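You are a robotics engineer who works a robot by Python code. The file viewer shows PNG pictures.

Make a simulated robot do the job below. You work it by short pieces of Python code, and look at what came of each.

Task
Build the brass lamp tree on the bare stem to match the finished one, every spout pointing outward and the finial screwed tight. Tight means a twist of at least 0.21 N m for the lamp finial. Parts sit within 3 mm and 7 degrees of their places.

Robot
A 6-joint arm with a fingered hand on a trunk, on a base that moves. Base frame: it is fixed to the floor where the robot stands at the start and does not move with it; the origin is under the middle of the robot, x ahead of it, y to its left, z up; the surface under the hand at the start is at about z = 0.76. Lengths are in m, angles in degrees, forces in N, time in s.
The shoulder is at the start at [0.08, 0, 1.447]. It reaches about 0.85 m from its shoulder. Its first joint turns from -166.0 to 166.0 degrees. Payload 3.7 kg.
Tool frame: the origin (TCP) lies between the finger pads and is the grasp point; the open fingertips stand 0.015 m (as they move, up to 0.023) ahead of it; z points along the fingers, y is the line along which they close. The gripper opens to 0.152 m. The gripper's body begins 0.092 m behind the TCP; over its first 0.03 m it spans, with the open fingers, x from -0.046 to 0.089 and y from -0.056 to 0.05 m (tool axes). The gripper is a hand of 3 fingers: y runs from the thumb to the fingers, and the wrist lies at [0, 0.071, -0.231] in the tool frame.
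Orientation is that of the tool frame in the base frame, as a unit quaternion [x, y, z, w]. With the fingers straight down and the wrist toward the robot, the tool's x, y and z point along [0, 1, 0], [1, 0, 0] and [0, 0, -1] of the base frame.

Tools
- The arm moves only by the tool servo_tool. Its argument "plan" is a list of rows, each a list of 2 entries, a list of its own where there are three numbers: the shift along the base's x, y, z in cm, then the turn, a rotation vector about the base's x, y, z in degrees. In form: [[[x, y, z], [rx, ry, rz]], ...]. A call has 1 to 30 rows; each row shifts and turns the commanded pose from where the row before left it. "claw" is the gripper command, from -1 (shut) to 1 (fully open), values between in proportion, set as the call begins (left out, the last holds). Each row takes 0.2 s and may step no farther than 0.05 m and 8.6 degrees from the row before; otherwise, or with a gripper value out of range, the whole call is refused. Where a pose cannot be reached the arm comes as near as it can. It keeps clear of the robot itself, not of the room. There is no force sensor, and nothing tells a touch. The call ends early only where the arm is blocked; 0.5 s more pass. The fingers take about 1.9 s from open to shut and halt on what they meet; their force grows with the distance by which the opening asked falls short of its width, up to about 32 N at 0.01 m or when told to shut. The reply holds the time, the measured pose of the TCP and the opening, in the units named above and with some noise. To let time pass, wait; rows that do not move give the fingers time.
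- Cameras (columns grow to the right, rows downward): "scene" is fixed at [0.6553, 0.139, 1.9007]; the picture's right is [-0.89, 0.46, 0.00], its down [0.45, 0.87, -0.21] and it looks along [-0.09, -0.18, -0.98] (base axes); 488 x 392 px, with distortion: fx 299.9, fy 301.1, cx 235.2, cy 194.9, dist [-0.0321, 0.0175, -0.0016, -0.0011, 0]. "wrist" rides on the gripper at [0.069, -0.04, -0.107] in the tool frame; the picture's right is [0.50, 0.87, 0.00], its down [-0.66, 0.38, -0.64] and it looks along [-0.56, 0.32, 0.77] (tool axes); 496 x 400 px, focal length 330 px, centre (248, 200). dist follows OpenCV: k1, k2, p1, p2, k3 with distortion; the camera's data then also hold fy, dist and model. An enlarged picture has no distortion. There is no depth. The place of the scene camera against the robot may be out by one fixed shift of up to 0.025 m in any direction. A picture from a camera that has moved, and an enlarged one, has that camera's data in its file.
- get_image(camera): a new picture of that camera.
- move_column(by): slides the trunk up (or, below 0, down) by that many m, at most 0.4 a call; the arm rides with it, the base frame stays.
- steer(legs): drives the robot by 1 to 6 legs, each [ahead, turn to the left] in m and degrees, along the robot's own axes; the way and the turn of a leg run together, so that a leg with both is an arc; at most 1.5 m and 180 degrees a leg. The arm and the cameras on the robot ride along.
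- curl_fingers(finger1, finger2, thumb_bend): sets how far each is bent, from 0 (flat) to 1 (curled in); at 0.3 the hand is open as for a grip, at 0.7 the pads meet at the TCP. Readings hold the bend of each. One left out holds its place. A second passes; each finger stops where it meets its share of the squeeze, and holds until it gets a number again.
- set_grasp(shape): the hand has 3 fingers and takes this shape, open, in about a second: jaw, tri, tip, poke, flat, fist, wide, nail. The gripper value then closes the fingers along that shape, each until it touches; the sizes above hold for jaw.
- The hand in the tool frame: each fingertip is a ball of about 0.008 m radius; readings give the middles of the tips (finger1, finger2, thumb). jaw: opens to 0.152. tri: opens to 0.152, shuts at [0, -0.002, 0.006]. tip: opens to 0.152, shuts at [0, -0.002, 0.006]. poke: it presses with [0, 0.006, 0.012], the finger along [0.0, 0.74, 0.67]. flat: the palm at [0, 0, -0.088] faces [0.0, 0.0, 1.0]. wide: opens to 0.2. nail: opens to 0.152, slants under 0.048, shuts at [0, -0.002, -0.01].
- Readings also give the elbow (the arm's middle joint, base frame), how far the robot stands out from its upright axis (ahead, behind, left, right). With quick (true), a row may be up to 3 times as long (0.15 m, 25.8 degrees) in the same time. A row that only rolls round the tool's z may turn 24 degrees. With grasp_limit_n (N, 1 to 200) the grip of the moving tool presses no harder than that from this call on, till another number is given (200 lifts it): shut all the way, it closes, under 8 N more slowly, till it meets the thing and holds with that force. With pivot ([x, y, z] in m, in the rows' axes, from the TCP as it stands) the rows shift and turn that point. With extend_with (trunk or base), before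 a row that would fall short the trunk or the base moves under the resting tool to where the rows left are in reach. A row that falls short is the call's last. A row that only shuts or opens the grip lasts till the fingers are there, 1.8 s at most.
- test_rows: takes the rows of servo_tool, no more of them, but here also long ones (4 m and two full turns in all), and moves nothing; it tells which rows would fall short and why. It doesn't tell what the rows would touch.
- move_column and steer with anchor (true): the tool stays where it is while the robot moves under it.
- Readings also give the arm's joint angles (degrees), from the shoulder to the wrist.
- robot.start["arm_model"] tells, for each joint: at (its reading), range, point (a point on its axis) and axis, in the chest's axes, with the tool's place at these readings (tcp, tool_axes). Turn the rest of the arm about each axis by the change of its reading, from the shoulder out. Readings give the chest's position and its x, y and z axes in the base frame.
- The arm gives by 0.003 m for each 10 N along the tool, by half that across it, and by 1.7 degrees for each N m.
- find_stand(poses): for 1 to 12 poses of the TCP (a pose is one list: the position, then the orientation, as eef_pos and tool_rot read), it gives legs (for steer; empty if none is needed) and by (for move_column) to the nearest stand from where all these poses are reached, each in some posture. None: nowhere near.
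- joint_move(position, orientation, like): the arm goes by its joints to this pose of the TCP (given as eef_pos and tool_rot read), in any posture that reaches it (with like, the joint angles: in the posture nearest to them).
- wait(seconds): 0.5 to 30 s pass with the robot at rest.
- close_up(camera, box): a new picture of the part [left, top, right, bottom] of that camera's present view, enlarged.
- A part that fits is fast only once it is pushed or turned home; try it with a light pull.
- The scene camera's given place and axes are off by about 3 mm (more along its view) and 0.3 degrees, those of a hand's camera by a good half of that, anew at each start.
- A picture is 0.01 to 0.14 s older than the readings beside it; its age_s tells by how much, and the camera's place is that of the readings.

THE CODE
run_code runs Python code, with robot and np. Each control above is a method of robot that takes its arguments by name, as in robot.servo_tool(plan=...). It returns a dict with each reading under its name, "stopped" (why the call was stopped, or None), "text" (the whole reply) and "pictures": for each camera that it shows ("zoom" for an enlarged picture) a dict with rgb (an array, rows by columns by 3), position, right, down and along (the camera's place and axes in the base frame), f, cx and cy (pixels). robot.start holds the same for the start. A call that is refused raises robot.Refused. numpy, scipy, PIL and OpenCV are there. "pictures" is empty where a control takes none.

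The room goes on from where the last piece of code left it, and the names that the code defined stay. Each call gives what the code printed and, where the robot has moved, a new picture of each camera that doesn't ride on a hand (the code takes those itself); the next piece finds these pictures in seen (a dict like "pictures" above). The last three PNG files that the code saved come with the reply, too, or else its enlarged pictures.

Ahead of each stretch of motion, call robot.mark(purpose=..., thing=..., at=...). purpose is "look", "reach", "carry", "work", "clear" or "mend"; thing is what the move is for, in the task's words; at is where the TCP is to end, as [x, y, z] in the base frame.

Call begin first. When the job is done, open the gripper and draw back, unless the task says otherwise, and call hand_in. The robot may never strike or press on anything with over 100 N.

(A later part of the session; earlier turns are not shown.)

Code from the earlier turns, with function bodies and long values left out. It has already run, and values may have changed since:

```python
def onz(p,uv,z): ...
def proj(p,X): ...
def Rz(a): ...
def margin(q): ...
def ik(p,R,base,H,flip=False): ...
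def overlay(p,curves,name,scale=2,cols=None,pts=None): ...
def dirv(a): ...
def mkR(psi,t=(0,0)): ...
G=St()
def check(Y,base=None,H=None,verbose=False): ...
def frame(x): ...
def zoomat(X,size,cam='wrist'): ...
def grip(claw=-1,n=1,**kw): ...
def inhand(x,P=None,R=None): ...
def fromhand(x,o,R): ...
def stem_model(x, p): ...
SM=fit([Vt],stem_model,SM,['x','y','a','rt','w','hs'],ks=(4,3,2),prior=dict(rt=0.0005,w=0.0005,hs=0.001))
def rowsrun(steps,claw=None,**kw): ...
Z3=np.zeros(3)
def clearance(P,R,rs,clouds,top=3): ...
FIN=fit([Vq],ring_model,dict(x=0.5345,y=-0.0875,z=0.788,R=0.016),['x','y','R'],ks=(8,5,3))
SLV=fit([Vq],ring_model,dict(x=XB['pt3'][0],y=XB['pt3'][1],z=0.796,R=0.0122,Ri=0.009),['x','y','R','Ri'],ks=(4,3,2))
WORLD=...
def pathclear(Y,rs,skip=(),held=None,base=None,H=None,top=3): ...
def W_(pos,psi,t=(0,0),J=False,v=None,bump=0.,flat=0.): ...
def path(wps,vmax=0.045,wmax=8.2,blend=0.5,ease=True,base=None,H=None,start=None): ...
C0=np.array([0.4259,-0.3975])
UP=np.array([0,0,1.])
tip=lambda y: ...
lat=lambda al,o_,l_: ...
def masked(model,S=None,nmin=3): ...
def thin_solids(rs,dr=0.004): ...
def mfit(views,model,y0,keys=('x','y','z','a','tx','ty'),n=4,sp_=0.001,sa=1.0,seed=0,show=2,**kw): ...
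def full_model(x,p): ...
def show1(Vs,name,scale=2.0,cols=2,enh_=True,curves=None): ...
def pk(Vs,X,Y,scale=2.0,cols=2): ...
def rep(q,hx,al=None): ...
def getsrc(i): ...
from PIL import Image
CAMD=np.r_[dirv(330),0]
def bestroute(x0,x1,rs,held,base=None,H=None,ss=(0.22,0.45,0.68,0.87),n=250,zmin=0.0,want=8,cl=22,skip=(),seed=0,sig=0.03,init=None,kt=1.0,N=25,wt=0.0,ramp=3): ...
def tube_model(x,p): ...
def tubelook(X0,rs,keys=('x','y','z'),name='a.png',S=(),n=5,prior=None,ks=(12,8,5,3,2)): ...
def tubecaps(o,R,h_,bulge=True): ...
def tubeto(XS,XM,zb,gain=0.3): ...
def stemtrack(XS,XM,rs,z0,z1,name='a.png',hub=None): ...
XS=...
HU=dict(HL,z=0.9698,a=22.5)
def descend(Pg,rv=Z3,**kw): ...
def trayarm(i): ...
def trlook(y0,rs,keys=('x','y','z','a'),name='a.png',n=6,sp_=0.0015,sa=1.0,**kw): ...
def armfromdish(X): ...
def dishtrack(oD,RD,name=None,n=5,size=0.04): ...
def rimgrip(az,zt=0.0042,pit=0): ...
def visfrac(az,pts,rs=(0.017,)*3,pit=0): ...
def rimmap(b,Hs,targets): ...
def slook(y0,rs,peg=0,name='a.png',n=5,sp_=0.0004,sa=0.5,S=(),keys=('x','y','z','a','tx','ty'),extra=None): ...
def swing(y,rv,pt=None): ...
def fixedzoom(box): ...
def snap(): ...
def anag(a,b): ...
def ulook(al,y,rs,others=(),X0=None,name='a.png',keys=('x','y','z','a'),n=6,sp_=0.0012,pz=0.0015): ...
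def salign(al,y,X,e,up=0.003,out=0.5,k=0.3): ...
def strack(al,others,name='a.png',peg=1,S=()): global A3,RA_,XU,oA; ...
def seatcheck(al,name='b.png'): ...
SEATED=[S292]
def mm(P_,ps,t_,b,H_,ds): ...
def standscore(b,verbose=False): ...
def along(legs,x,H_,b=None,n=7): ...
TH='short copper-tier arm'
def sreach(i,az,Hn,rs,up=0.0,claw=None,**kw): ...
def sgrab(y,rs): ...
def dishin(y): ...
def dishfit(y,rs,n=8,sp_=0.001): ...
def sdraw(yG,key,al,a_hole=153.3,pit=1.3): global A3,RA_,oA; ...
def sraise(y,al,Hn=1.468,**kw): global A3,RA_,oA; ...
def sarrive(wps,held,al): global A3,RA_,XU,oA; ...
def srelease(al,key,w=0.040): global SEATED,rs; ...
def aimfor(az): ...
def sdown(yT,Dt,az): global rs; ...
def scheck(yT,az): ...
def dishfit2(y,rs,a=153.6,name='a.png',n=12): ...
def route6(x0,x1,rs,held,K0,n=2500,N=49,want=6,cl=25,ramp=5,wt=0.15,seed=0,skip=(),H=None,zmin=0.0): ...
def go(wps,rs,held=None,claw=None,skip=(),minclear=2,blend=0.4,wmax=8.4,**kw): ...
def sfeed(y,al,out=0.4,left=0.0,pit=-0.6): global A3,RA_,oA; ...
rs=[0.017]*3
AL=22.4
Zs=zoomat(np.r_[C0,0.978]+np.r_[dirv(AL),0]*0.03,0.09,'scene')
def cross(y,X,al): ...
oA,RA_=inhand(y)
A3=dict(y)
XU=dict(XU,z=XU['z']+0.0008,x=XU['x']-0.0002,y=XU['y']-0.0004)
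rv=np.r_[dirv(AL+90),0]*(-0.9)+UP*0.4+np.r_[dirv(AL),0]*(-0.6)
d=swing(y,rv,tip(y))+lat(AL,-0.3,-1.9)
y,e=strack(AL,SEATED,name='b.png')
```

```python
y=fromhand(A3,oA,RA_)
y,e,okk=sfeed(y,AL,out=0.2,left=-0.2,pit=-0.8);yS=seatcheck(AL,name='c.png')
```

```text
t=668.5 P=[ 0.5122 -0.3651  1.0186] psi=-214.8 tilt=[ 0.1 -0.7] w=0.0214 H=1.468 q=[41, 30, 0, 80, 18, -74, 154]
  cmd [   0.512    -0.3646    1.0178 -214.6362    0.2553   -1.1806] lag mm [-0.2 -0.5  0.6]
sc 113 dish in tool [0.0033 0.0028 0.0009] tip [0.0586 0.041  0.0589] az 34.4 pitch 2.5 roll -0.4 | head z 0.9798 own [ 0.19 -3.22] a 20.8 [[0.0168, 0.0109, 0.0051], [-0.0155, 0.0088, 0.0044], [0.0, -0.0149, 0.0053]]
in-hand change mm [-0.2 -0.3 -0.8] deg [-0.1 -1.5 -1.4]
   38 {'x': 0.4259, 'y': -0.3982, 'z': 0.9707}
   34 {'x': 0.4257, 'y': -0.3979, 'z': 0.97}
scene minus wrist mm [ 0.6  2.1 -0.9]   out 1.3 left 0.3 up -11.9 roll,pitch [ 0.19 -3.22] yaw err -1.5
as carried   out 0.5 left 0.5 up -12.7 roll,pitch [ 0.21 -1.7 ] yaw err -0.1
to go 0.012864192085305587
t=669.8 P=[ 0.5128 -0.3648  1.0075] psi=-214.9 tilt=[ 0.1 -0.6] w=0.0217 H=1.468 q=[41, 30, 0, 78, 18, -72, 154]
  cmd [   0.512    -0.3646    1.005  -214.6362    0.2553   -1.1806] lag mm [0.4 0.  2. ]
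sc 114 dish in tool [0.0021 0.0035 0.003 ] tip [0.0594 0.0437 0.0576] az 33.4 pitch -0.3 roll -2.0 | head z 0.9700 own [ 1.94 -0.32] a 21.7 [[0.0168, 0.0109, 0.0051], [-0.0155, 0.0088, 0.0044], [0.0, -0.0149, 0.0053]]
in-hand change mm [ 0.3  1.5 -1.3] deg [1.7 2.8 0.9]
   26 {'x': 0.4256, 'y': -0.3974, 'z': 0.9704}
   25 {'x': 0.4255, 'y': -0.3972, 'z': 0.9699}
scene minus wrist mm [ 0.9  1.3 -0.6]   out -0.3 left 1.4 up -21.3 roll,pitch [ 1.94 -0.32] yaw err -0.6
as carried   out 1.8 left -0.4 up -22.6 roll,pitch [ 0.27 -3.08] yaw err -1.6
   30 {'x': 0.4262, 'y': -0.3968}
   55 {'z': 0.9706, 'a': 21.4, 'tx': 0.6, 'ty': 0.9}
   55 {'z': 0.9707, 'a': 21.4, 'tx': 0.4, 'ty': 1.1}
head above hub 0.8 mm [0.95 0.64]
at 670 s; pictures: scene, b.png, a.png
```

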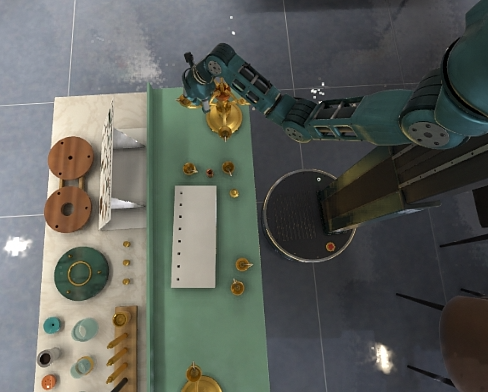

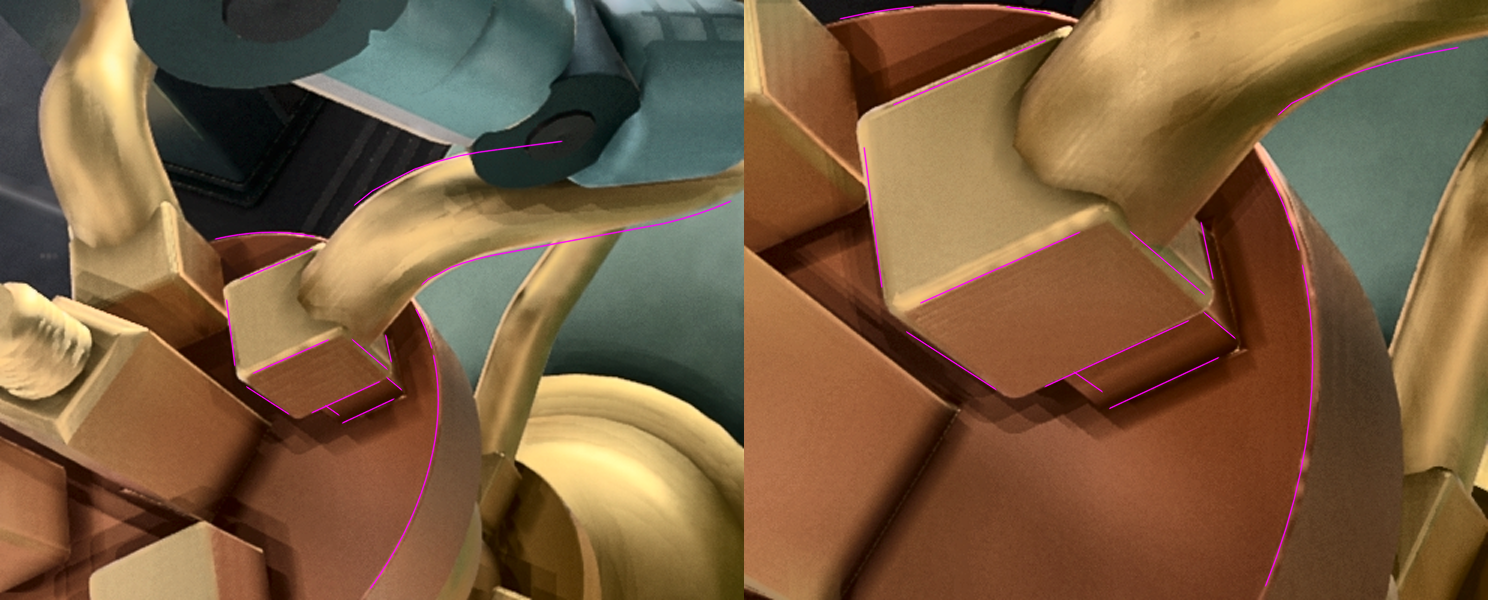

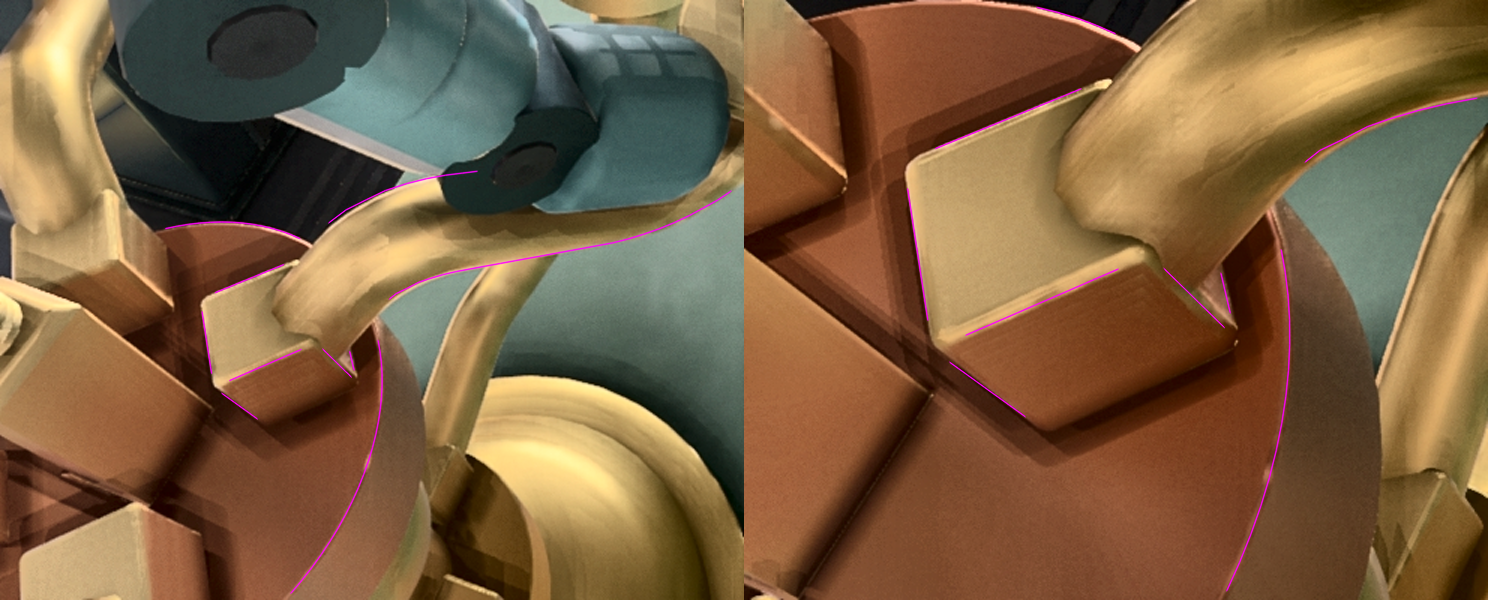

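```python
srelease(AL,'S22')
print(SLV,FIN)
for i in range(416,434):
    s=getsrc(i)
    if ('tube' in s or 'stemtrack' in s) and len(s)<900: print('#--',i);print(s)
```

```text
t=671.2 P=[ 0.5123 -0.3636  1.0061] psi=-214.9 tilt=[ 0.4 -0.8] w=0.0419 H=1.468 q=[41, 30, 0, 78, 18, -72, 154]
tips [[0.0242, 0.0156, 0.0052], [-0.0252, 0.0137, 0.006], [0.0003, -0.0281, 0.0058]] bend [0.59, 0.6, 0.59]
   33 {'x': 0.4263, 'y': -0.3968}
   65 {'z': 0.9703, 'a': 22.0, 'tx': 0.5, 'ty': 2.3}
   65 {'z': 0.9707, 'a': 21.8, 'tx': -0.1, 'ty': 2.2}
head above hub 0.5 mm [1.27 1.93]
{'x': np.float64(0.5847898619951035), 'y': np.float64(-0.20164321058158347), 'z': 0.796, 'R': np.float64(0.012759147861464176), 'Ri': np.float64(0.00912769560456642)} {'x': np.float64(0.5359828938248096), 'y': np.float64(-0.08723787320160277), 'z': 0.788, 'R': np.float64(0.016647432626841572)}
#-- 419
XS=tubelook(dict(XS,hs=0.084),rs,keys=('x','y','z','hs'),name=None);print(XS['hs'])
r=grip(-1,grasp_limit_n=24);rs=[0.0205]*3
XS=tubelook(XS,rs,keys=('x','y','z','tx','ty'))

#-- 422
Zt=zoomat(np.r_[C0,1.008],0.036);Zs=zoomat(np.r_[C0,1.03],0.17,'scene');Zl=zoomat(np.r_[C0,0.95],0.09)
o,R=frame(XS);sol=[('c',o,o-R[:,2]*(hs_-0.008),0.0135)]
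m=masked(stem_model,sol)
XM=mfit([Zt],m,dict(SM,tx=0,ty=0,x=C0[0],y=C0[1]),keys=('x','y'),n=6,sp_=0.002,ks=(30,20,12,8,5,3,2),show=3)
XM2=mfit([Zt],m,XM,keys=('x','y','z','a'),n=5,sp_=0.001,ks=(8,5,3,2),show=3)
PV=[Zt,Zl,crop(Zs,np.r_[C0,1.02],120),WC(G.W)]
show1(PV,'a.png',curves=[m(XM,Zt),[],tube_model(XS,PV[2])+stem_model(dict(SM,tx=0,ty=0),PV[2]),[]])
print(o-R[:,2]*hs_)

#-- 424
Zb=zoomat(np.array([Xb0['x'],Xb0['y'],0.995-0.008]),0.05);V_,q_=pk([Zb],467,318,1.5);pc=onz(V_,q_,XM['z']-XM['hs'])
#-- 425
oS,RS=inhand(XS);dl=np.array([Xb['x']-XS['x'],Xb['y']-XS['y'],0]);print(dl)
st=[0.004,0.008,0.012,0.016,0.018,0.018,0.016,0.012,0.006]
r=rowsrun([(dl*a-UP*z,np.array([-0.4,0,0])*a) for a,z in zip([0.6,0.4]+[0]*7,st)])
y0=fromhand(XS,oS,RS);y0.update(tx=0,ty=0)
XS=tubelook(y0,rs,keys=('x','y','z','tx','ty'),S=[('b',np.r_[Xb['x'],Xb['y'],0],Rz(-22.7),np.array([-.0062,-.0062,y0['z']]),np.array([.0062,.0062,1.015]))])
print('bottom z',XS['z']-hs_,'tilt',XS['tx'],XS['ty'])
at 671 s; pictures: scene
```

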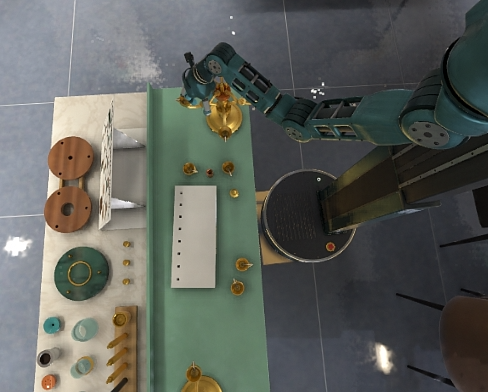

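```python
print({k:(round(float(v),4) if not isinstance(v,(list,tuple)) else v) for k,v in XS.items()});print(SM)
Ps=np.array([SLV['x'],SLV['y'],0.796+0.001]);Pq=np.r_[C0,1.0058+0.001]
for ps in (37.4,67.4,97.4,127.4,157.4,187.4,217.4):
    q=ik(Pq,mkR(ps),G.base,1.468);W2={k:v for k,v in WORLD.items() if k!='stem'}
    print('place',ps,[round(margin(ik(Pq+UP*d,mkR(ps),G.base,1.468))) for d in (0,0.06)],round(q[6]),clearance(Pq,mkR(ps),[0.017]*3,W2,1),clearance(Pq,mkR(ps),[0.024]*3,W2,1))
for ps in range(100,260,20):
    print('pick',ps,[(H_,round(mm(Ps,ps,(0,0),G.base,H_,(0,0.035)))) for H_ in (1.38,1.41,1.44,1.468)],round(ik(Ps+UP*0.035,mkR(ps),G.base,1.41)[6]),clearance(Ps,mkR(ps),[0.028]*3,{k:v for k,v in WORLD.items() if k!='sleeve'},1))
```

```text
{'x': 0.4243, 'y': -0.3964, 'z': 0.9708, 'a': -77.774, 'tx': -0.2611, 'ty': -0.1082, 'R': 0.0126, 'Rc': 0.0099, 'Ri': 0.0089, 'hs': 0.0841, 'sides': ((0.003, 0.024), (0.08, 0.086)), 'sc': 88.4369}
{'x': np.float64(0.4268827580460482), 'y': np.float64(-0.39779797659818905), 'z': np.float64(1.015308623522199), 'a': np.float64(-22.667578001898846), 'rt': np.float64(0.0029745848183071826), 'w': np.float64(0.01213885958995197), 'hs': np.float64(0.015883902719931065)}
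place 37.4 [21, 12] -103 [(5.8, 'tht', 'S202')] [(2.4, 'tht', 'S202')]
place 67.4 [34, 25] -131 [(6.4, 'f1t', 'S112')] [(3.6, 'f1t', 'S112')]
place 97.4 [9, 7] -163 [(5.8, 'tht', 'S292')] [(2.4, 'tht', 'S292')]
place 127.4 [9, 7] 163 [(5.3, 'f1t', 'S202')] [(1.5, 'f1t', 'S202')]
place 157.4 [35, 25] 131 [(5.8, 'f1t', 'S202')] [(2.4, 'f1t', 'S202')]
place 187.4 [21, 12] 103 [(6.4, 'f2t', 'S112')] [(3.6, 'f2t', 'S112')]
place 217.4 [9, 0] 74 [(5.8, 'f1t', 'S292')] [(2.4, 'f1t', 'S292')]
pick 100 [(1.38, 44), (1.41, 47), (1.44, 36), (1.468, 20)] -124 [(-2.2, 'cam', 'C67')]
pick 120 [(1.38, 21), (1.41, 23), (1.44, 27), (1.468, 29)] -149 [(10.6, 'f1d', 'cup5')]
pick 140 [(1.38, -6), (1.41, -5), (1.44, -5), (1.468, -5)] -177 [(4.2, 'thd', 'cup4')]
pick 160 [(1.38, 17), (1.41, 19), (1.44, 21), (1.468, 25)] 153 [(3.5, 'thd', 'cup4')]
pick 180 [(1.38, 40), (1.41, 44), (1.44, 37), (1.468, 22)] 128 [(12.0, 'thd', 'cup4')]
pick 200 [(1.38, 36), (1.41, 41), (1.44, 28), (1.468, -99)] 107 [(16.5, 'f2d', 'cup5')]
pick 220 [(1.38, 25), (1.41, 30), (1.44, 5), (1.468, -99)] 89 [(10.6, 'f2d', 'cup5')]
pick 240 [(1.38, 16), (1.41, 9), (1.44, -99), (1.468, -99)] 70 [(10.6, 'f2d', 'cup5')]
at 671 s; pictures: none, as the robot has not moved
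```

```python
psS=180.0-360
print([round(margin(ik(Ps+UP*d,mkR(psS),G.base,G.H))) for d in (-0.004,0,0.036)])
robot.mark(purpose='reach',thing='copper sleeve',at=[float(v) for v in Ps])
x0=G.cmd.copy();x0[2]+=0.028;x1=np.r_[Ps+UP*0.034,psS,0,0]
w_=bestroute(x0,x1,rs,None,n=700,cl=28,want=8,kt=0.3,wt=0.3,ramp=4,N=33)
wps=[W_(x0[:3],x0[3],x0[4:],v=0.02)]+w_
go(wps,rs,minclear=1)
XL=dict(x=SLV['x'],y=SLV['y'],z=0.796,a=0,tx=0,ty=0,R=0.0126,Rc=0.0099,Ri=0.0089,hs=0.036,sides=((0.003,0.033),))
XL=tubelook(XL,rs,ks=(20,12,8,5,3,2),n=8)
```

```text
[20, 23, 41]
route margin 17.5 clear 25.9 length 0.336 turn 35 lean share 0.15 ['u 0.0468 v 0.0975 z 1.0622', 'u 0.0468 v 0.1323 z 1.0448', 'u 0.0534 v 0.1865 z 0.9837', 'u 0.0599 v 0.2267 z 0.8964']
rows 11 min margin 17.6 end margin 40.0 max joint step 10.4 max tilt 1.2
  clear mm [(4.3, 'S22', 'f2t', 1), (27.0, 'sleeve', 'f2t', 11), (27.8, 'C67', 'f1p', 9)]
  steps 8.4 0.045
t=674.2 P=[ 0.5823 -0.2014  0.8341] psi=-180.4 tilt=[0.1 0.1] w=0.0419 H=1.468 q=[24, 21, 0, 55, 35, -51, 119]
  lag mm/deg [-2.1 -0.5  2.4] [-0.4  -0.01  0.12]
   94 {'x': 0.5831, 'y': -0.2026, 'z': 0.7989}
   94 {'x': 0.5831, 'y': -0.2025, 'z': 0.7989}
top in tool [ 0.0012 -0.0009  0.0351] bottom [ 0.0012 -0.001   0.0711] [[0.0242, 0.0156, 0.0052], [-0.0252, 0.0137, 0.006], [0.0003, -0.0281, 0.0058]]
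at 674 s; pictures: scene, a.png
```

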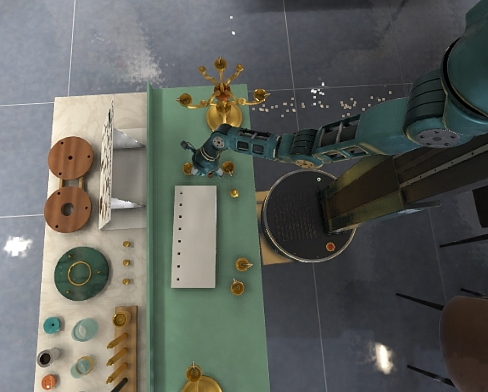

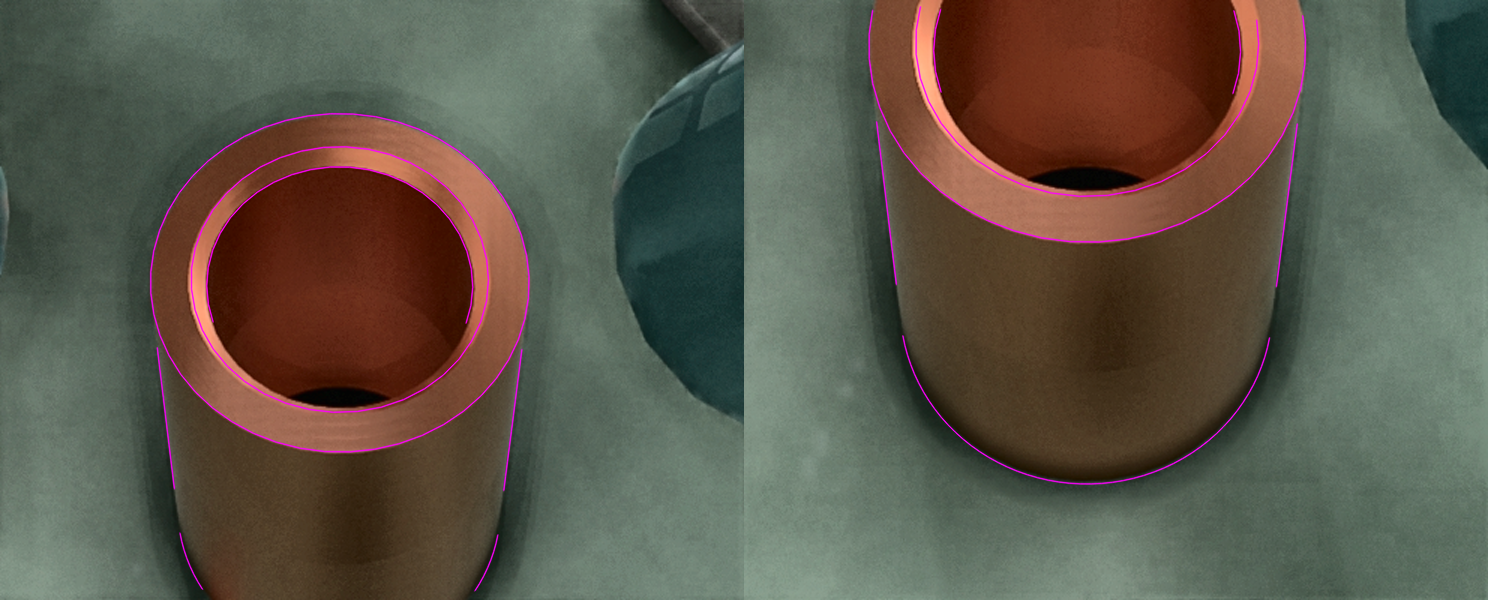

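```python
o_,R_=inhand(XL);descend(G.P+G.R@(o_-[0,0.0012,0.0]))
XL=tubelook(XL,rs,name=None,ks=(20,12,8,5,3,2),n=8);o_,R_=inhand(XL)
assert -0.004<o_[2]<0.002 and np.linalg.norm(o_[:2]-[0,0.0012])<0.003
grip(-1,grasp_limit_n=16);rs=[0.0175]*3
XL=tubelook(XL,rs,keys=('x','y','z','tx','ty'))
```

```text
t=675.6 P=[ 0.584  -0.2019  0.7985] psi=-180.4 tilt=[0.  0.2] w=0.0419 H=1.468 q=[24, 26, 0, 38, 43, -41, 108]
  cmd [   0.5852   -0.2028    0.7978 -180.1416   -0.0035    0.0395] lag mm [-1.3  0.4  0.1]
   97 {'x': 0.5834, 'y': -0.2026, 'z': 0.7977}
   96 {'x': 0.5834, 'y': -0.2026, 'z': 0.7977}
top in tool [0.0008 0.0006 0.0008] bottom [0.0008 0.0004 0.0368] [[0.0242, 0.0156, 0.0052], [-0.0252, 0.0137, 0.006], [0.0003, -0.0281, 0.0058]]
t=677.8 P=[ 0.5848 -0.2025  0.798 ] psi=-180.5 tilt=[0.  0.1] w=0.0213 H=1.468 q=[24, 26, 0, 38, 43, -41, 109]
tips [[0.0164, 0.01, 0.0046], [-0.0148, 0.0082, 0.0057], [-0.0003, -0.0162, 0.0051]] bend [0.64, 0.66, 0.65]
   35 {'x': 0.5837, 'y': -0.2046, 'z': 0.7992, 'tx': -3.4, 'ty': 1.8}
   25 {'x': 0.5839, 'y': -0.2059, 'z': 0.8005, 'tx': 2.6, 'ty': -0.9}
top in tool [ 0.0021  0.0011 -0.0012] bottom [0.0042 0.0021 0.0347] [[0.0164, 0.01, 0.0046], [-0.0148, 0.0082, 0.0057], [-0.0003, -0.0162, 0.0051]]
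at 678 s; pictures: scene, a.png
```

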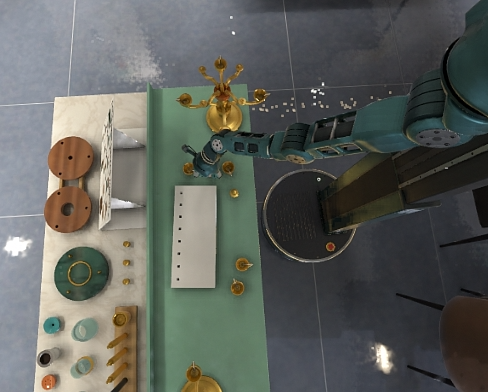

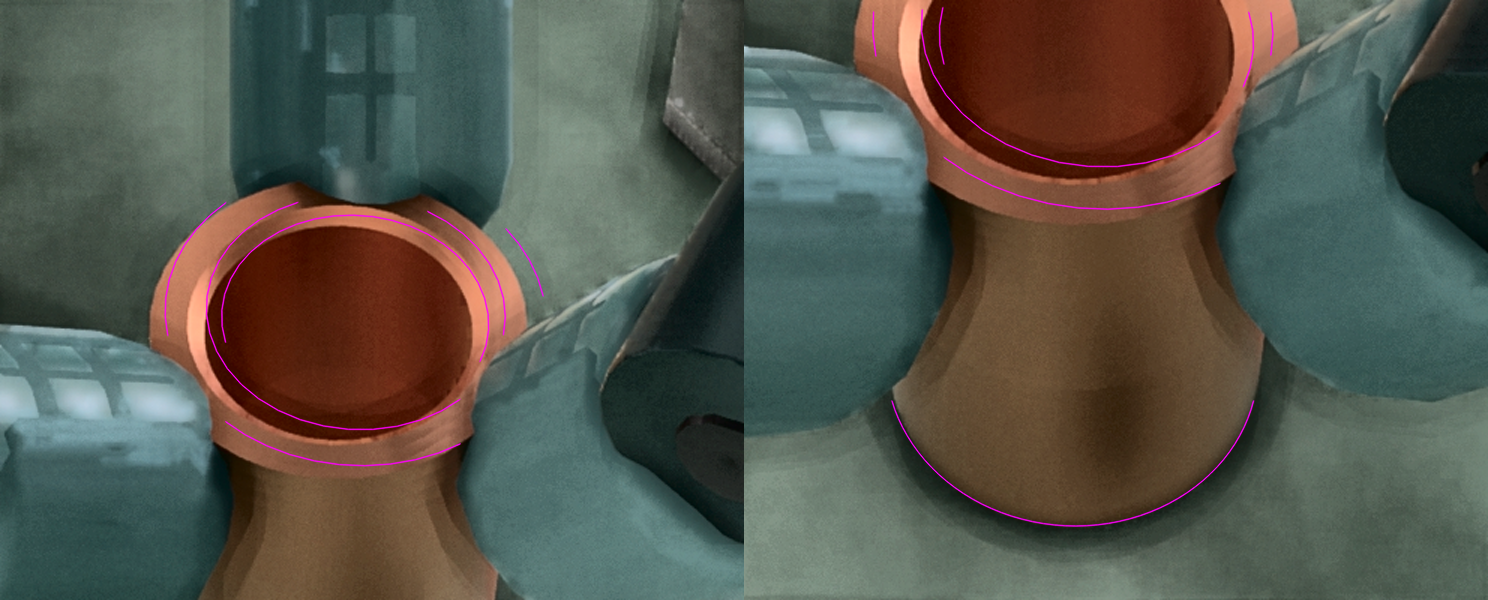

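```python
X0=dict(XL,z=0.7975,tx=0,ty=0);p_=G.P+G.R@[0.003,0.002,0];X0.update(x=p_[0],y=p_[1])
XL=tubelook(X0,rs,keys=('x','y'),ks=(30,20,12,8,5,3,2),n=10,name=None)
XL=tubelook(XL,rs,keys=('x','y','z','tx','ty'),ks=(8,5,3,2),n=4)
oS,RS=inhand(XL);held=tubecaps(oS,RS,0.036,bulge=False);WORLD.pop('sleeve')
psP=187.4-360;Pp=np.r_[C0,1.0153+0.036+0.010]-mkR(psP)@CAMD*0.012
x0=G.cmd.copy();x0[2]+=0.025
w_=bestroute(x0,np.r_[Pp,psP,0,0],rs,held,n=800,cl=28,want=8,kt=0.3,wt=0.3,ramp=3,N=33)
wps=[W_(x0[:3],x0[3],x0[4:],v=0.02)]+w_;Y=path(wps,start=G.cmd,wmax=8.4,blend=0.4);check(Y);pathclear(Y[:-2],rs,(),held);pathclear(Y,rs,(),held)
```

```text
53 {'x': 0.5824, 'y': -0.2051}
   52 {'x': 0.5824, 'y': -0.205}
top in tool [0.0025 0.0023 0.0005] bottom [0.0026 0.0023 0.0365] [[0.0164, 0.01, 0.0046], [-0.0148, 0.0082, 0.0057], [-0.0003, -0.0162, 0.0051]]
   87 {'x': 0.5827, 'y': -0.2052, 'z': 0.7979, 'tx': -1.4, 'ty': 0.6}
   84 {'x': 0.5827, 'y': -0.2052, 'z': 0.7979, 'tx': -1.4, 'ty': 0.6}
top in tool [0.0026 0.0021 0.0001] bottom [0.0035 0.0024 0.0361] [[0.0164, 0.01, 0.0046], [-0.0148, 0.0082, 0.0057], [-0.0003, -0.0162, 0.0051]]
route margin 10.8 clear 16.6 length 0.378 turn 8 lean share 0.24 ['u 0.0609 v 0.1945 z 0.9238', 'u 0.0347 v 0.1374 z 1.0157', 'u 0.0172 v 0.0834 z 1.0535', 'u 0.0004 v 0.0337 z 1.0686']
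rows 11 min margin 11.1 end margin 11.3 max joint step 12.4 max tilt 0.7
  clear mm [(16.7, 'cup4', 'thd', 1), (27.6, 'C67', 'wrist', 1), (28.7, 'S22', 'held', 8)]
  clear mm [(10.0, 'stem', 'held', 11), (16.7, 'cup4', 'thd', 1), (27.6, 'C67', 'wrist', 1)]
at 678 s; pictures: a.png
```

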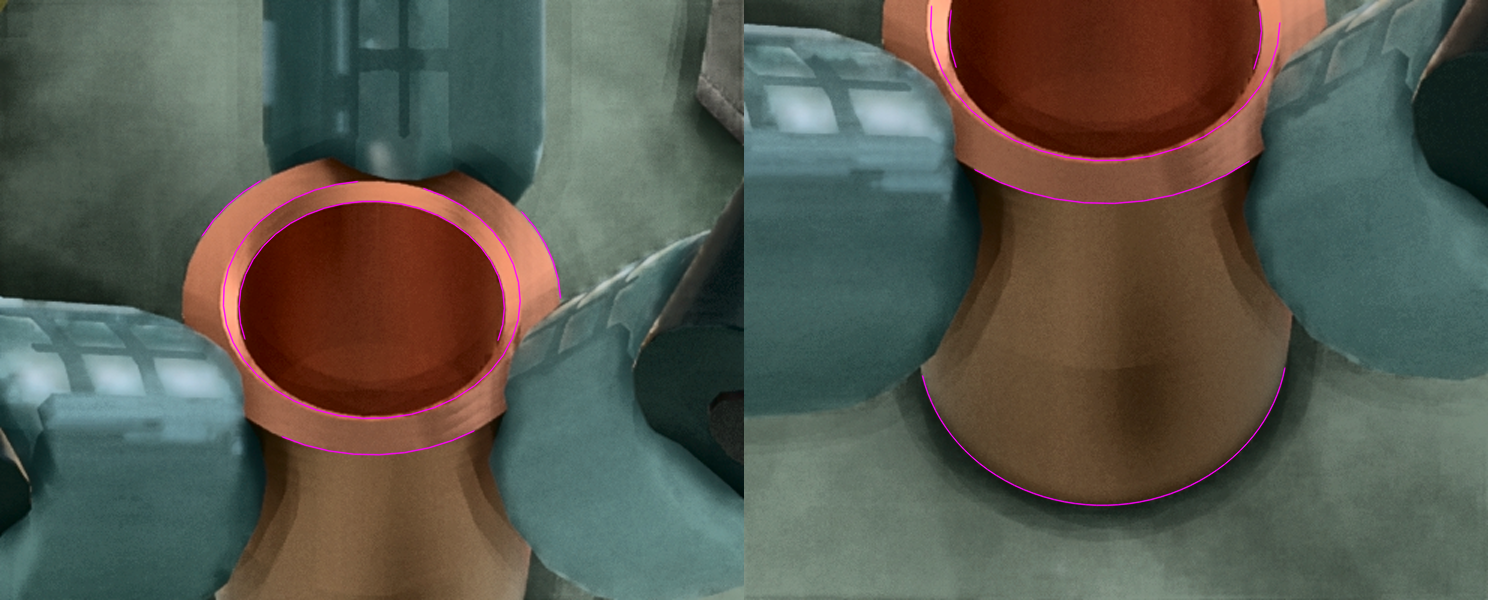

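```python
robot.mark(purpose='carry',thing='copper sleeve',at=[float(C0[0]),float(C0[1]),1.006])
go(wps,rs,held)
XL=tubelook(fromhand(XL,oS,RS),rs,keys=('x','y','z','tx','ty'),ks=(10,6,4,3,2),n=5,name='b.png');oS,RS=inhand(XL)
Zt=zoomat(np.r_[C0,1.008],0.04);o,R=frame(XL);sol=[('c',o,o-R[:,2]*(0.036-0.008),0.0135)]+thin_solids(rs)
m=masked(stem_model,sol)
XM=mfit([Zt],m,dict(SM,tx=0,ty=0,x=C0[0]-0.001,y=C0[1]-0.001,L=0.02),keys=('x','y'),n=10,sp_=0.002,ks=(30,20,12,8,5,3,2),show=3)
XM2=mfit([Zt],m,XM,keys=('x','y','z','a'),n=5,sp_=0.001,ks=(8,5,3,2),show=3)
Zs=zoomat(np.r_[C0,1.02],0.09,'scene')
show1([Zt,Zs],'a.png',curves=[m(XM,Zt),tube_model(XL,Zs)+stem_model(dict(SM,tx=0,ty=0,L=0.03),Zs)],scale=2);print(o-R[:,2]*0.036)
```

```text
rows 11 min margin 11.1 end margin 11.3 max joint step 12.4 max tilt 0.7
  clear mm [(10.0, 'stem', 'held', 11), (16.7, 'cup4', 'thd', 1), (27.6, 'C67', 'wrist', 1)]
  steps 8.4 0.045
t=680.6 P=[ 0.4169 -0.3877  1.0622] psi=-172.3 tilt=[-0.2  0.3] w=0.0213 H=1.468 q=[56, 38, 0, 76, 41, -104, 110]
  lag mm/deg [-1.  -0.3  1. ] [ 0.2  -0.18  0.31]
   80 {'x': 0.4153, 'y': -0.3909, 'z': 1.0623, 'tx': -1.1, 'ty': 0.2}
   80 {'x': 0.4153, 'y': -0.3909, 'z': 1.0623, 'tx': -1.1, 'ty': 0.2}
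top in tool [ 0.003   0.002  -0.0001] bottom [0.0036 0.002  0.0359] [[0.0164, 0.01, 0.0046], [-0.0141, 0.008, 0.0054], [-0.0003, -0.0162, 0.0051]]
   24 {'x': 0.424, 'y': -0.3972}
   23 {'x': 0.4239, 'y': -0.3973}
   21 {'x': 0.424, 'y': -0.3972}
   46 {'x': 0.4227, 'y': -0.3958, 'z': 1.0106, 'a': -22.6}
   44 {'x': 0.4227, 'y': -0.3958, 'z': 1.0138, 'a': -22.6}
   42 {'x': 0.4227, 'y': -0.3958, 'z': 1.0106, 'a': -22.6}
[ 0.4151 -0.3917  1.0263]
at 681 s; pictures: scene, b.png, a.png
```

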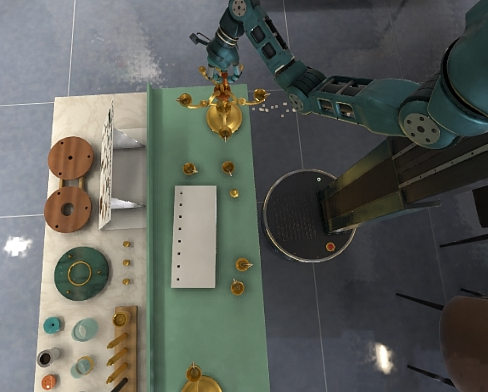

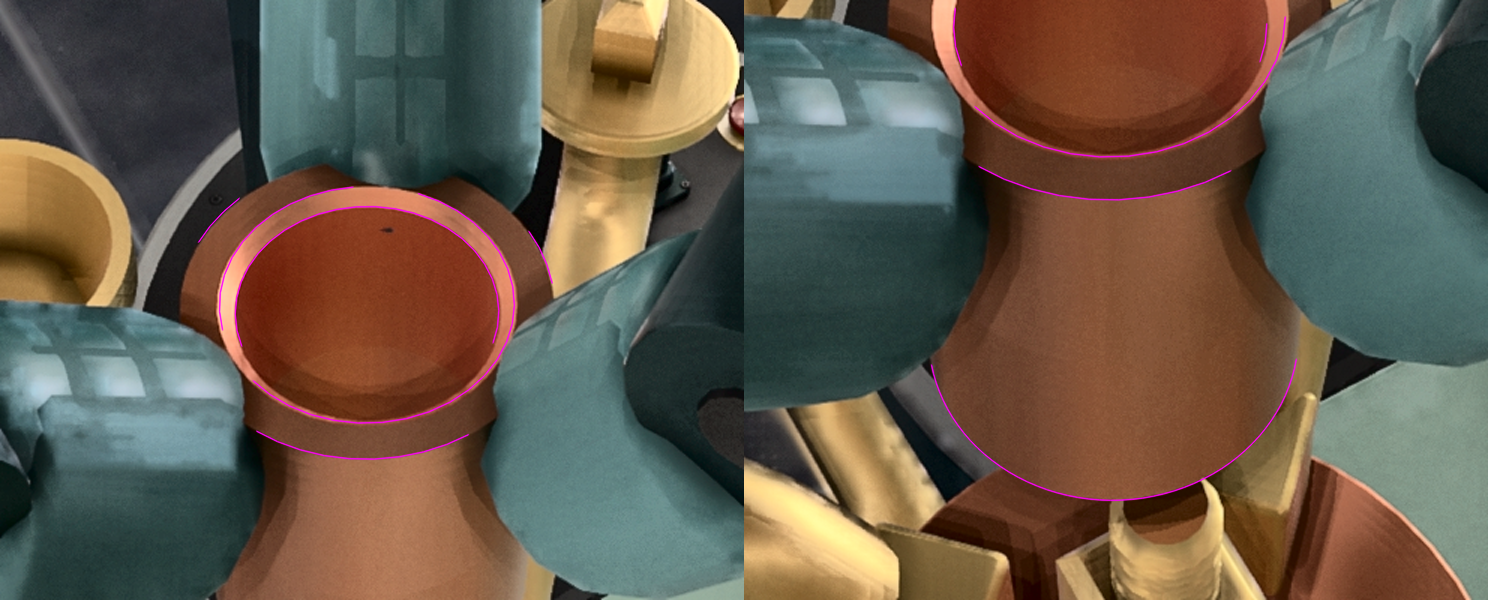

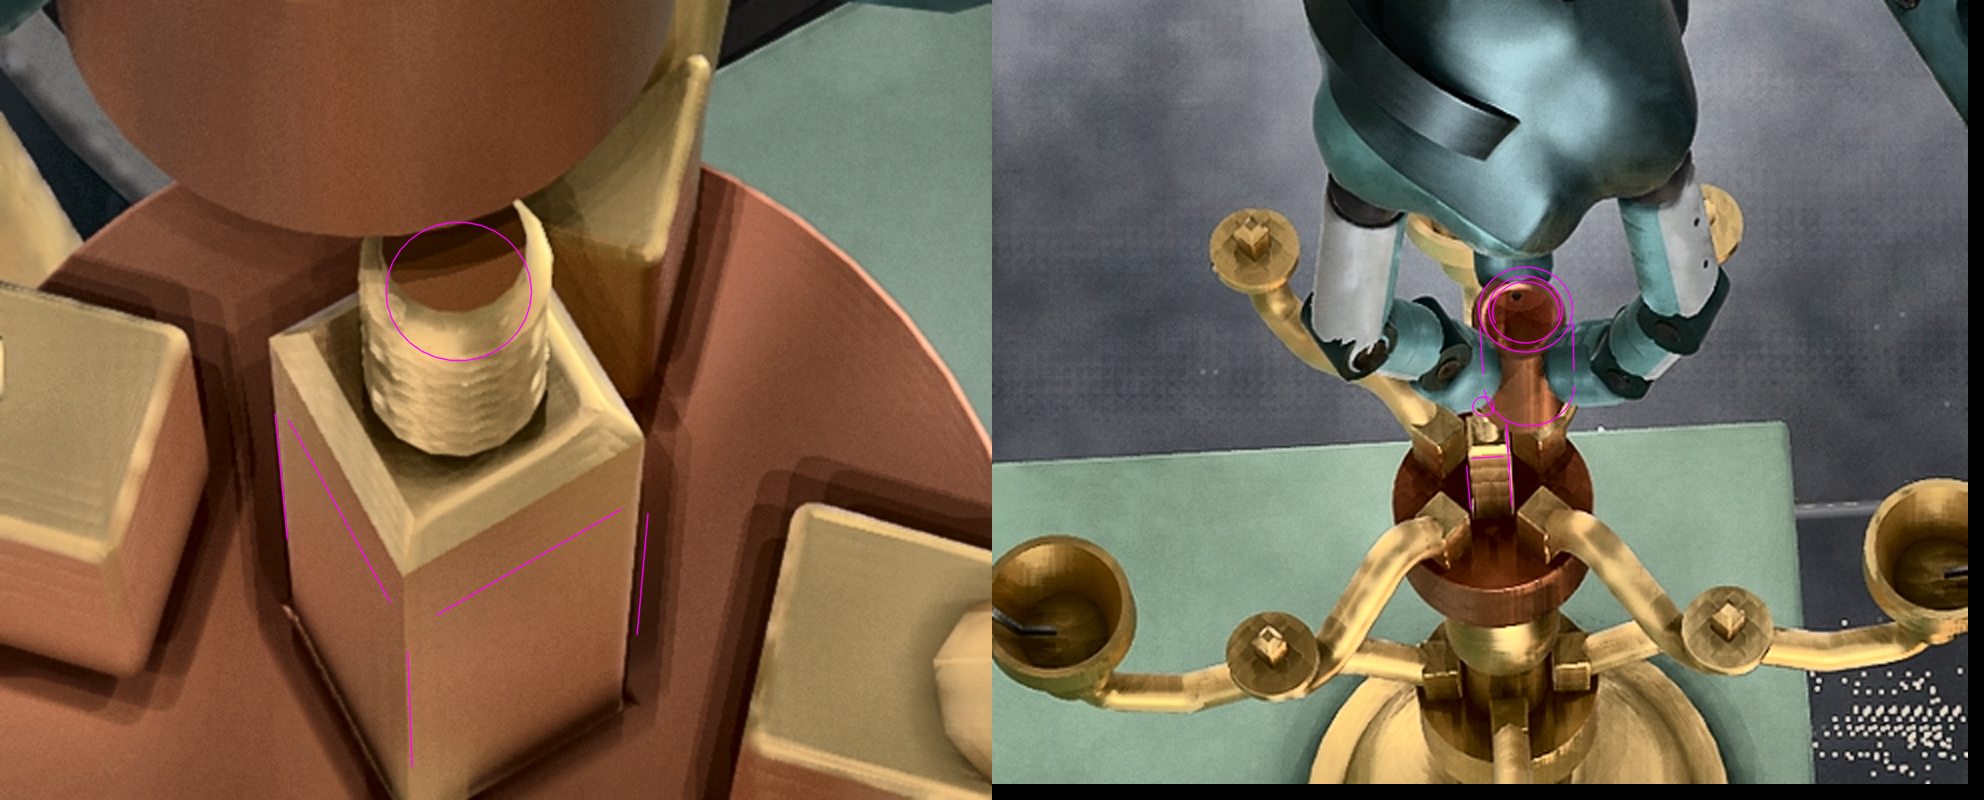

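```python
PV=[Zt,Zs];p_=lambda X_,Y_: pk(PV,X_,Y_)
cs=[(405,573),(271,343),(643,433)];P3=[onz(*p_(*c),0.9994) for c in cs];print([p.round(4) for p in P3],(P3[1]+P3[2])/2,np.linalg.norm(P3[1]-P3[2]))
hb=[(287,608),(627,703)];P4=[onz(*p_(*c),0.9698) for c in hb];print('at hub',(P4[0]+P4[1])/2)
c0=(P3[1]+P3[2])/2
XM=mfit([Zt],m,dict(XM,x=c0[0],y=c0[1]),keys=('x','y'),n=4,sp_=0.0003,ks=(6,4,3,2),show=2)
XM2=mfit([Zt],m,XM,keys=('x','y','z'),n=5,sp_=0.0005,ks=(6,4,3,2),show=2)
show1([Zt],'a.png',curves=[m(XM,Zt)],scale=2,cols=1)
# sleeve in the scene camera
ms=masked(tube_model,thin_solids(rs,0.003));XLs=mfit([Zs],ms,dict(XL,x=XL['x']+0.002,y=XL['y']+0.001),keys=('x','y'),n=8,sp_=0.0015,ks=(8,5,3,2),show=2);print('scene minus wrist at the sleeve',XLs['x']-XL['x'],XLs['y']-XL['y'],'at the stem',0.4266-XM['x'],-0.3967-XM['y'])
```

```text
[array([ 0.4257, -0.4032,  0.9994]), array([ 0.4146, -0.3988,  0.9994]), array([ 0.4302, -0.392 ,  0.9994])] [ 0.4224 -0.3954  0.9994] 0.017011593328733452
at hub [ 0.4233 -0.3967  0.9698]
   48 {'x': 0.4224, 'y': -0.3955}
   44 {'x': 0.4224, 'y': -0.3955}
   57 {'x': 0.4227, 'y': -0.3958, 'z': 1.0166}
   56 {'x': 0.4227, 'y': -0.3958, 'z': 1.0165}
   68 {'x': 0.418, 'y': -0.3898}
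   67 {'x': 0.418, 'y': -0.3899}
scene minus wrist at the sleeve 0.0027856279285299324 0.0010805432952483152 at the stem 0.004190407853842448 -0.0012341114784789053
at 681 s; pictures: a.png
```

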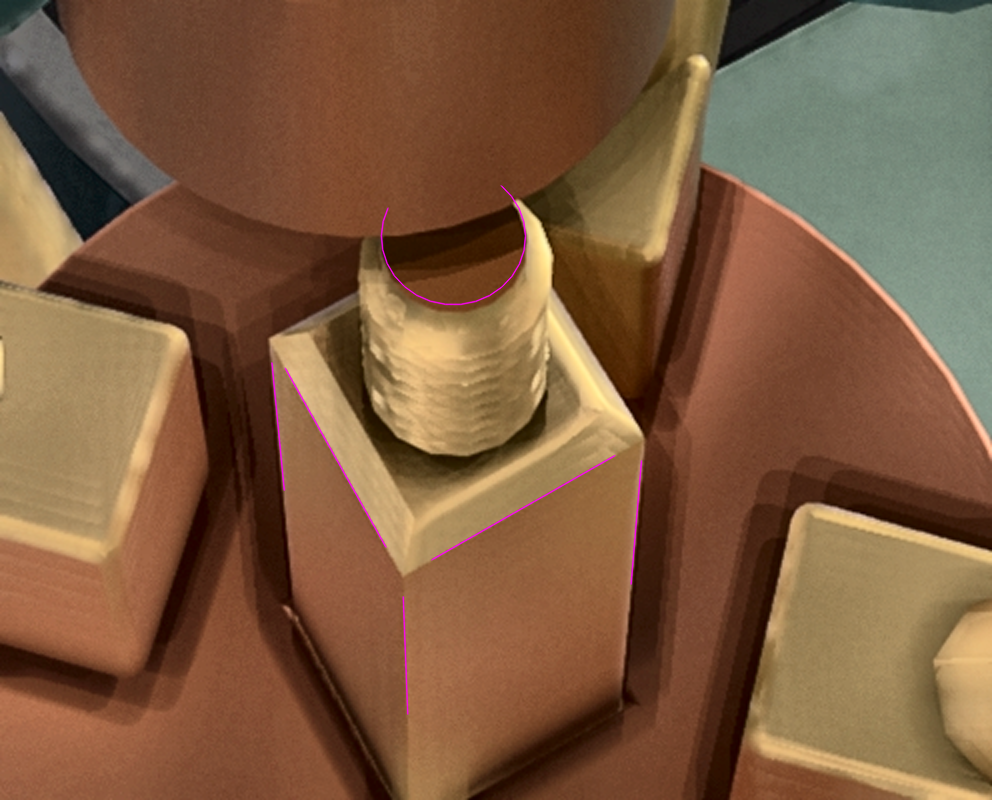

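```python
tg=dict(XM,x=0.4234,y=-0.3965);ZO=0.002
d,rv=tubeto(XL,tg,0.9965+ZO,0.3);dz=d[2];dl=d*[1,1,0];print(d,rv)
robot.mark(purpose='work',thing='copper sleeve',at=[float(C0[0]),float(C0[1]),1.006])
rowsrun([(dl*0.45+UP*dz*0.06,rv*0.5),(dl*0.45+UP*dz*0.16,rv*0.5),(dl*0.1+UP*dz*0.24,Z3),(UP*dz*0.24,Z3),(UP*dz*0.2,Z3),(UP*dz*0.1,Z3)])
XL=tubelook(fromhand(XL,oS,RS),rs,keys=('x','y','z','tx','ty'),ks=(10,6,4,3,2),n=5,name='b.png');o2,R2_=inhand(XL);print('moved in hand',((o2-oS)*1e3).round(1))
Xb=stemtrack(XL,tg,rs,0.9698+ZO,0.99,hub=1)
```

```text
[ 0.0077 -0.0053 -0.0276] [ 0.9199 -0.1639 -0.    ]
t=682.2 P=[ 0.4263 -0.3926  1.034 ] psi=-172.5 tilt=[ 0.7 -0. ] w=0.0215 H=1.467 q=[55, 38, 0, 68, 40, -99, 107]
  cmd [   0.426    -0.3934    1.0341 -172.529     0.8544   -0.0587] lag mm [ 0.6  0.6 -0.3]
   75 {'x': 0.4249, 'y': -0.3958, 'z': 1.0343, 'tx': -0.9, 'ty': 1.3}
   73 {'x': 0.4249, 'y': -0.3958, 'z': 1.0343, 'tx': -0.9, 'ty': 1.3}
top in tool [ 0.003   0.0018 -0.0003] bottom [0.0039 0.0027 0.0356] [[0.0164, 0.01, 0.0046], [-0.0141, 0.008, 0.0054], [-0.0003, -0.0162, 0.0051]]
moved in hand [-0.  -0.2 -0.2]
   77 {'x': 0.4241, 'y': -0.3976}
   71 {'x': 0.4239, 'y': -0.3975}
bottom minus stem: toward camera -0.9 sideways 0.7  z 0.9983 tilt [-0.9  1.3]
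at 682 s; pictures: scene, b.png, a.png
```

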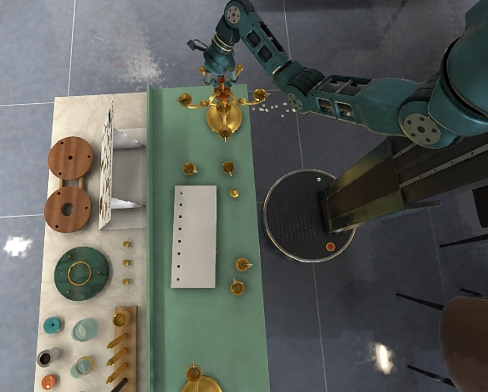

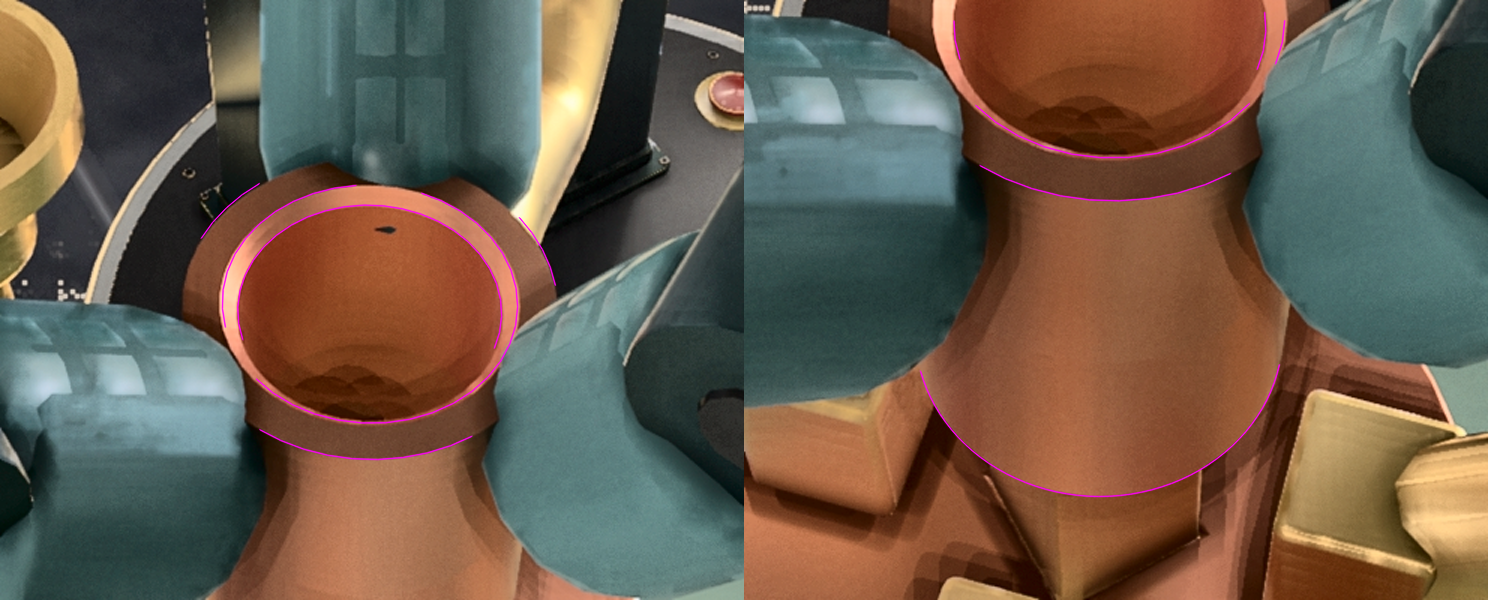

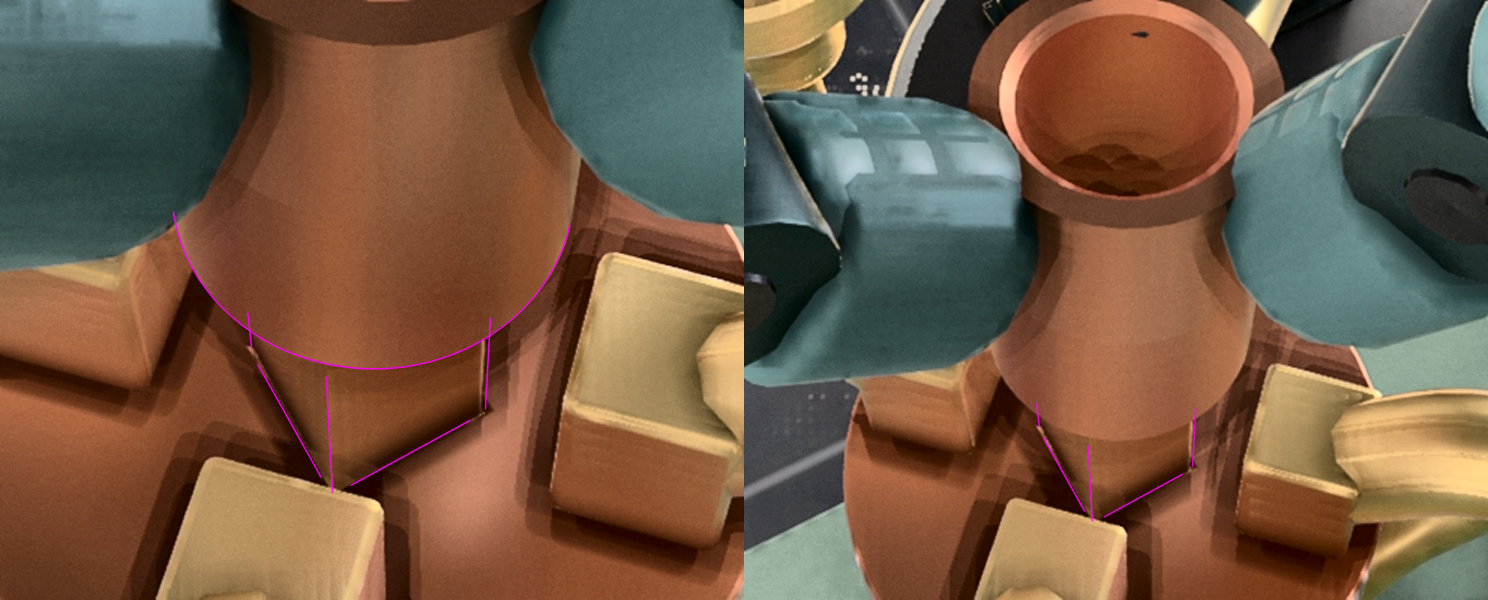

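```python
oS,RS=inhand(XL);dl=np.array([Xb['x']-XL['x'],Xb['y']-XL['y'],0])*0.8;print(dl)
rowsrun([(dl*a-UP*z,Z3) for a,z in zip([0.6,0.4,0,0,0,0],[0.002,0.0045,0.006,0.006,0.005,0.002])])
y0=fromhand(XL,oS,RS);y0.update(tx=0,ty=0)
XL=tubelook(y0,rs,keys=('x','y','z'),ks=(10,6,4,3,2),n=5,S=[('b',np.r_[Xb['x'],Xb['y'],0],Rz(-22.7),np.array([-.0045,-.0045,y0['z']]),np.array([.0045,.0045,1.018]))]);print('moved in hand',((inhand(XL)[0]-oS)*1e3).round(1),'bottom',XL['z']-0.036)
Zs=zoomat(np.r_[C0,0.99],0.09,'scene');XR=dict(XL,x=0.4266,y=-0.3967,z=0.9698+0.036)
u_=proj(Zs,np.r_[C0,0.99])[0].astype(int);ct=lambda im: im[(u_[1]-60)*5:(u_[1]+60)*5,(u_[0]-70)*5:(u_[0]+70)*5]
Image.fromarray(np.concatenate([ct(overlay(Zs,tube_model(XR,Zs),None,5)),ct(overlay(Zs,[],None,5))],1)).save('b.png')
```

```text
[-0.0006 -0.0014  0.    ]
t=683.9 P=[ 0.427  -0.3948  1.009 ] psi=-172.3 tilt=[ 0.6 -0.1] w=0.0215 H=1.467 q=[55, 38, 0, 64, 40, -95, 103]
  cmd [   0.4254   -0.3948    1.0086 -172.529     0.8544   -0.0587] lag mm [ 1.3 -0.9  0.5]
   33 {'x': 0.4255, 'y': -0.3981, 'z': 1.0092}
   33 {'x': 0.4256, 'y': -0.3981, 'z': 1.0093}
top in tool [ 0.003   0.0019 -0.0003] bottom [0.0034 0.002  0.0357] [[0.0164, 0.01, 0.0046], [-0.0141, 0.008, 0.0054], [-0.0003, -0.0162, 0.0051]]
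moved in hand [0.  0.2 0. ] bottom 0.9732125992937477
at 684 s; pictures: scene, a.png, b.png
```

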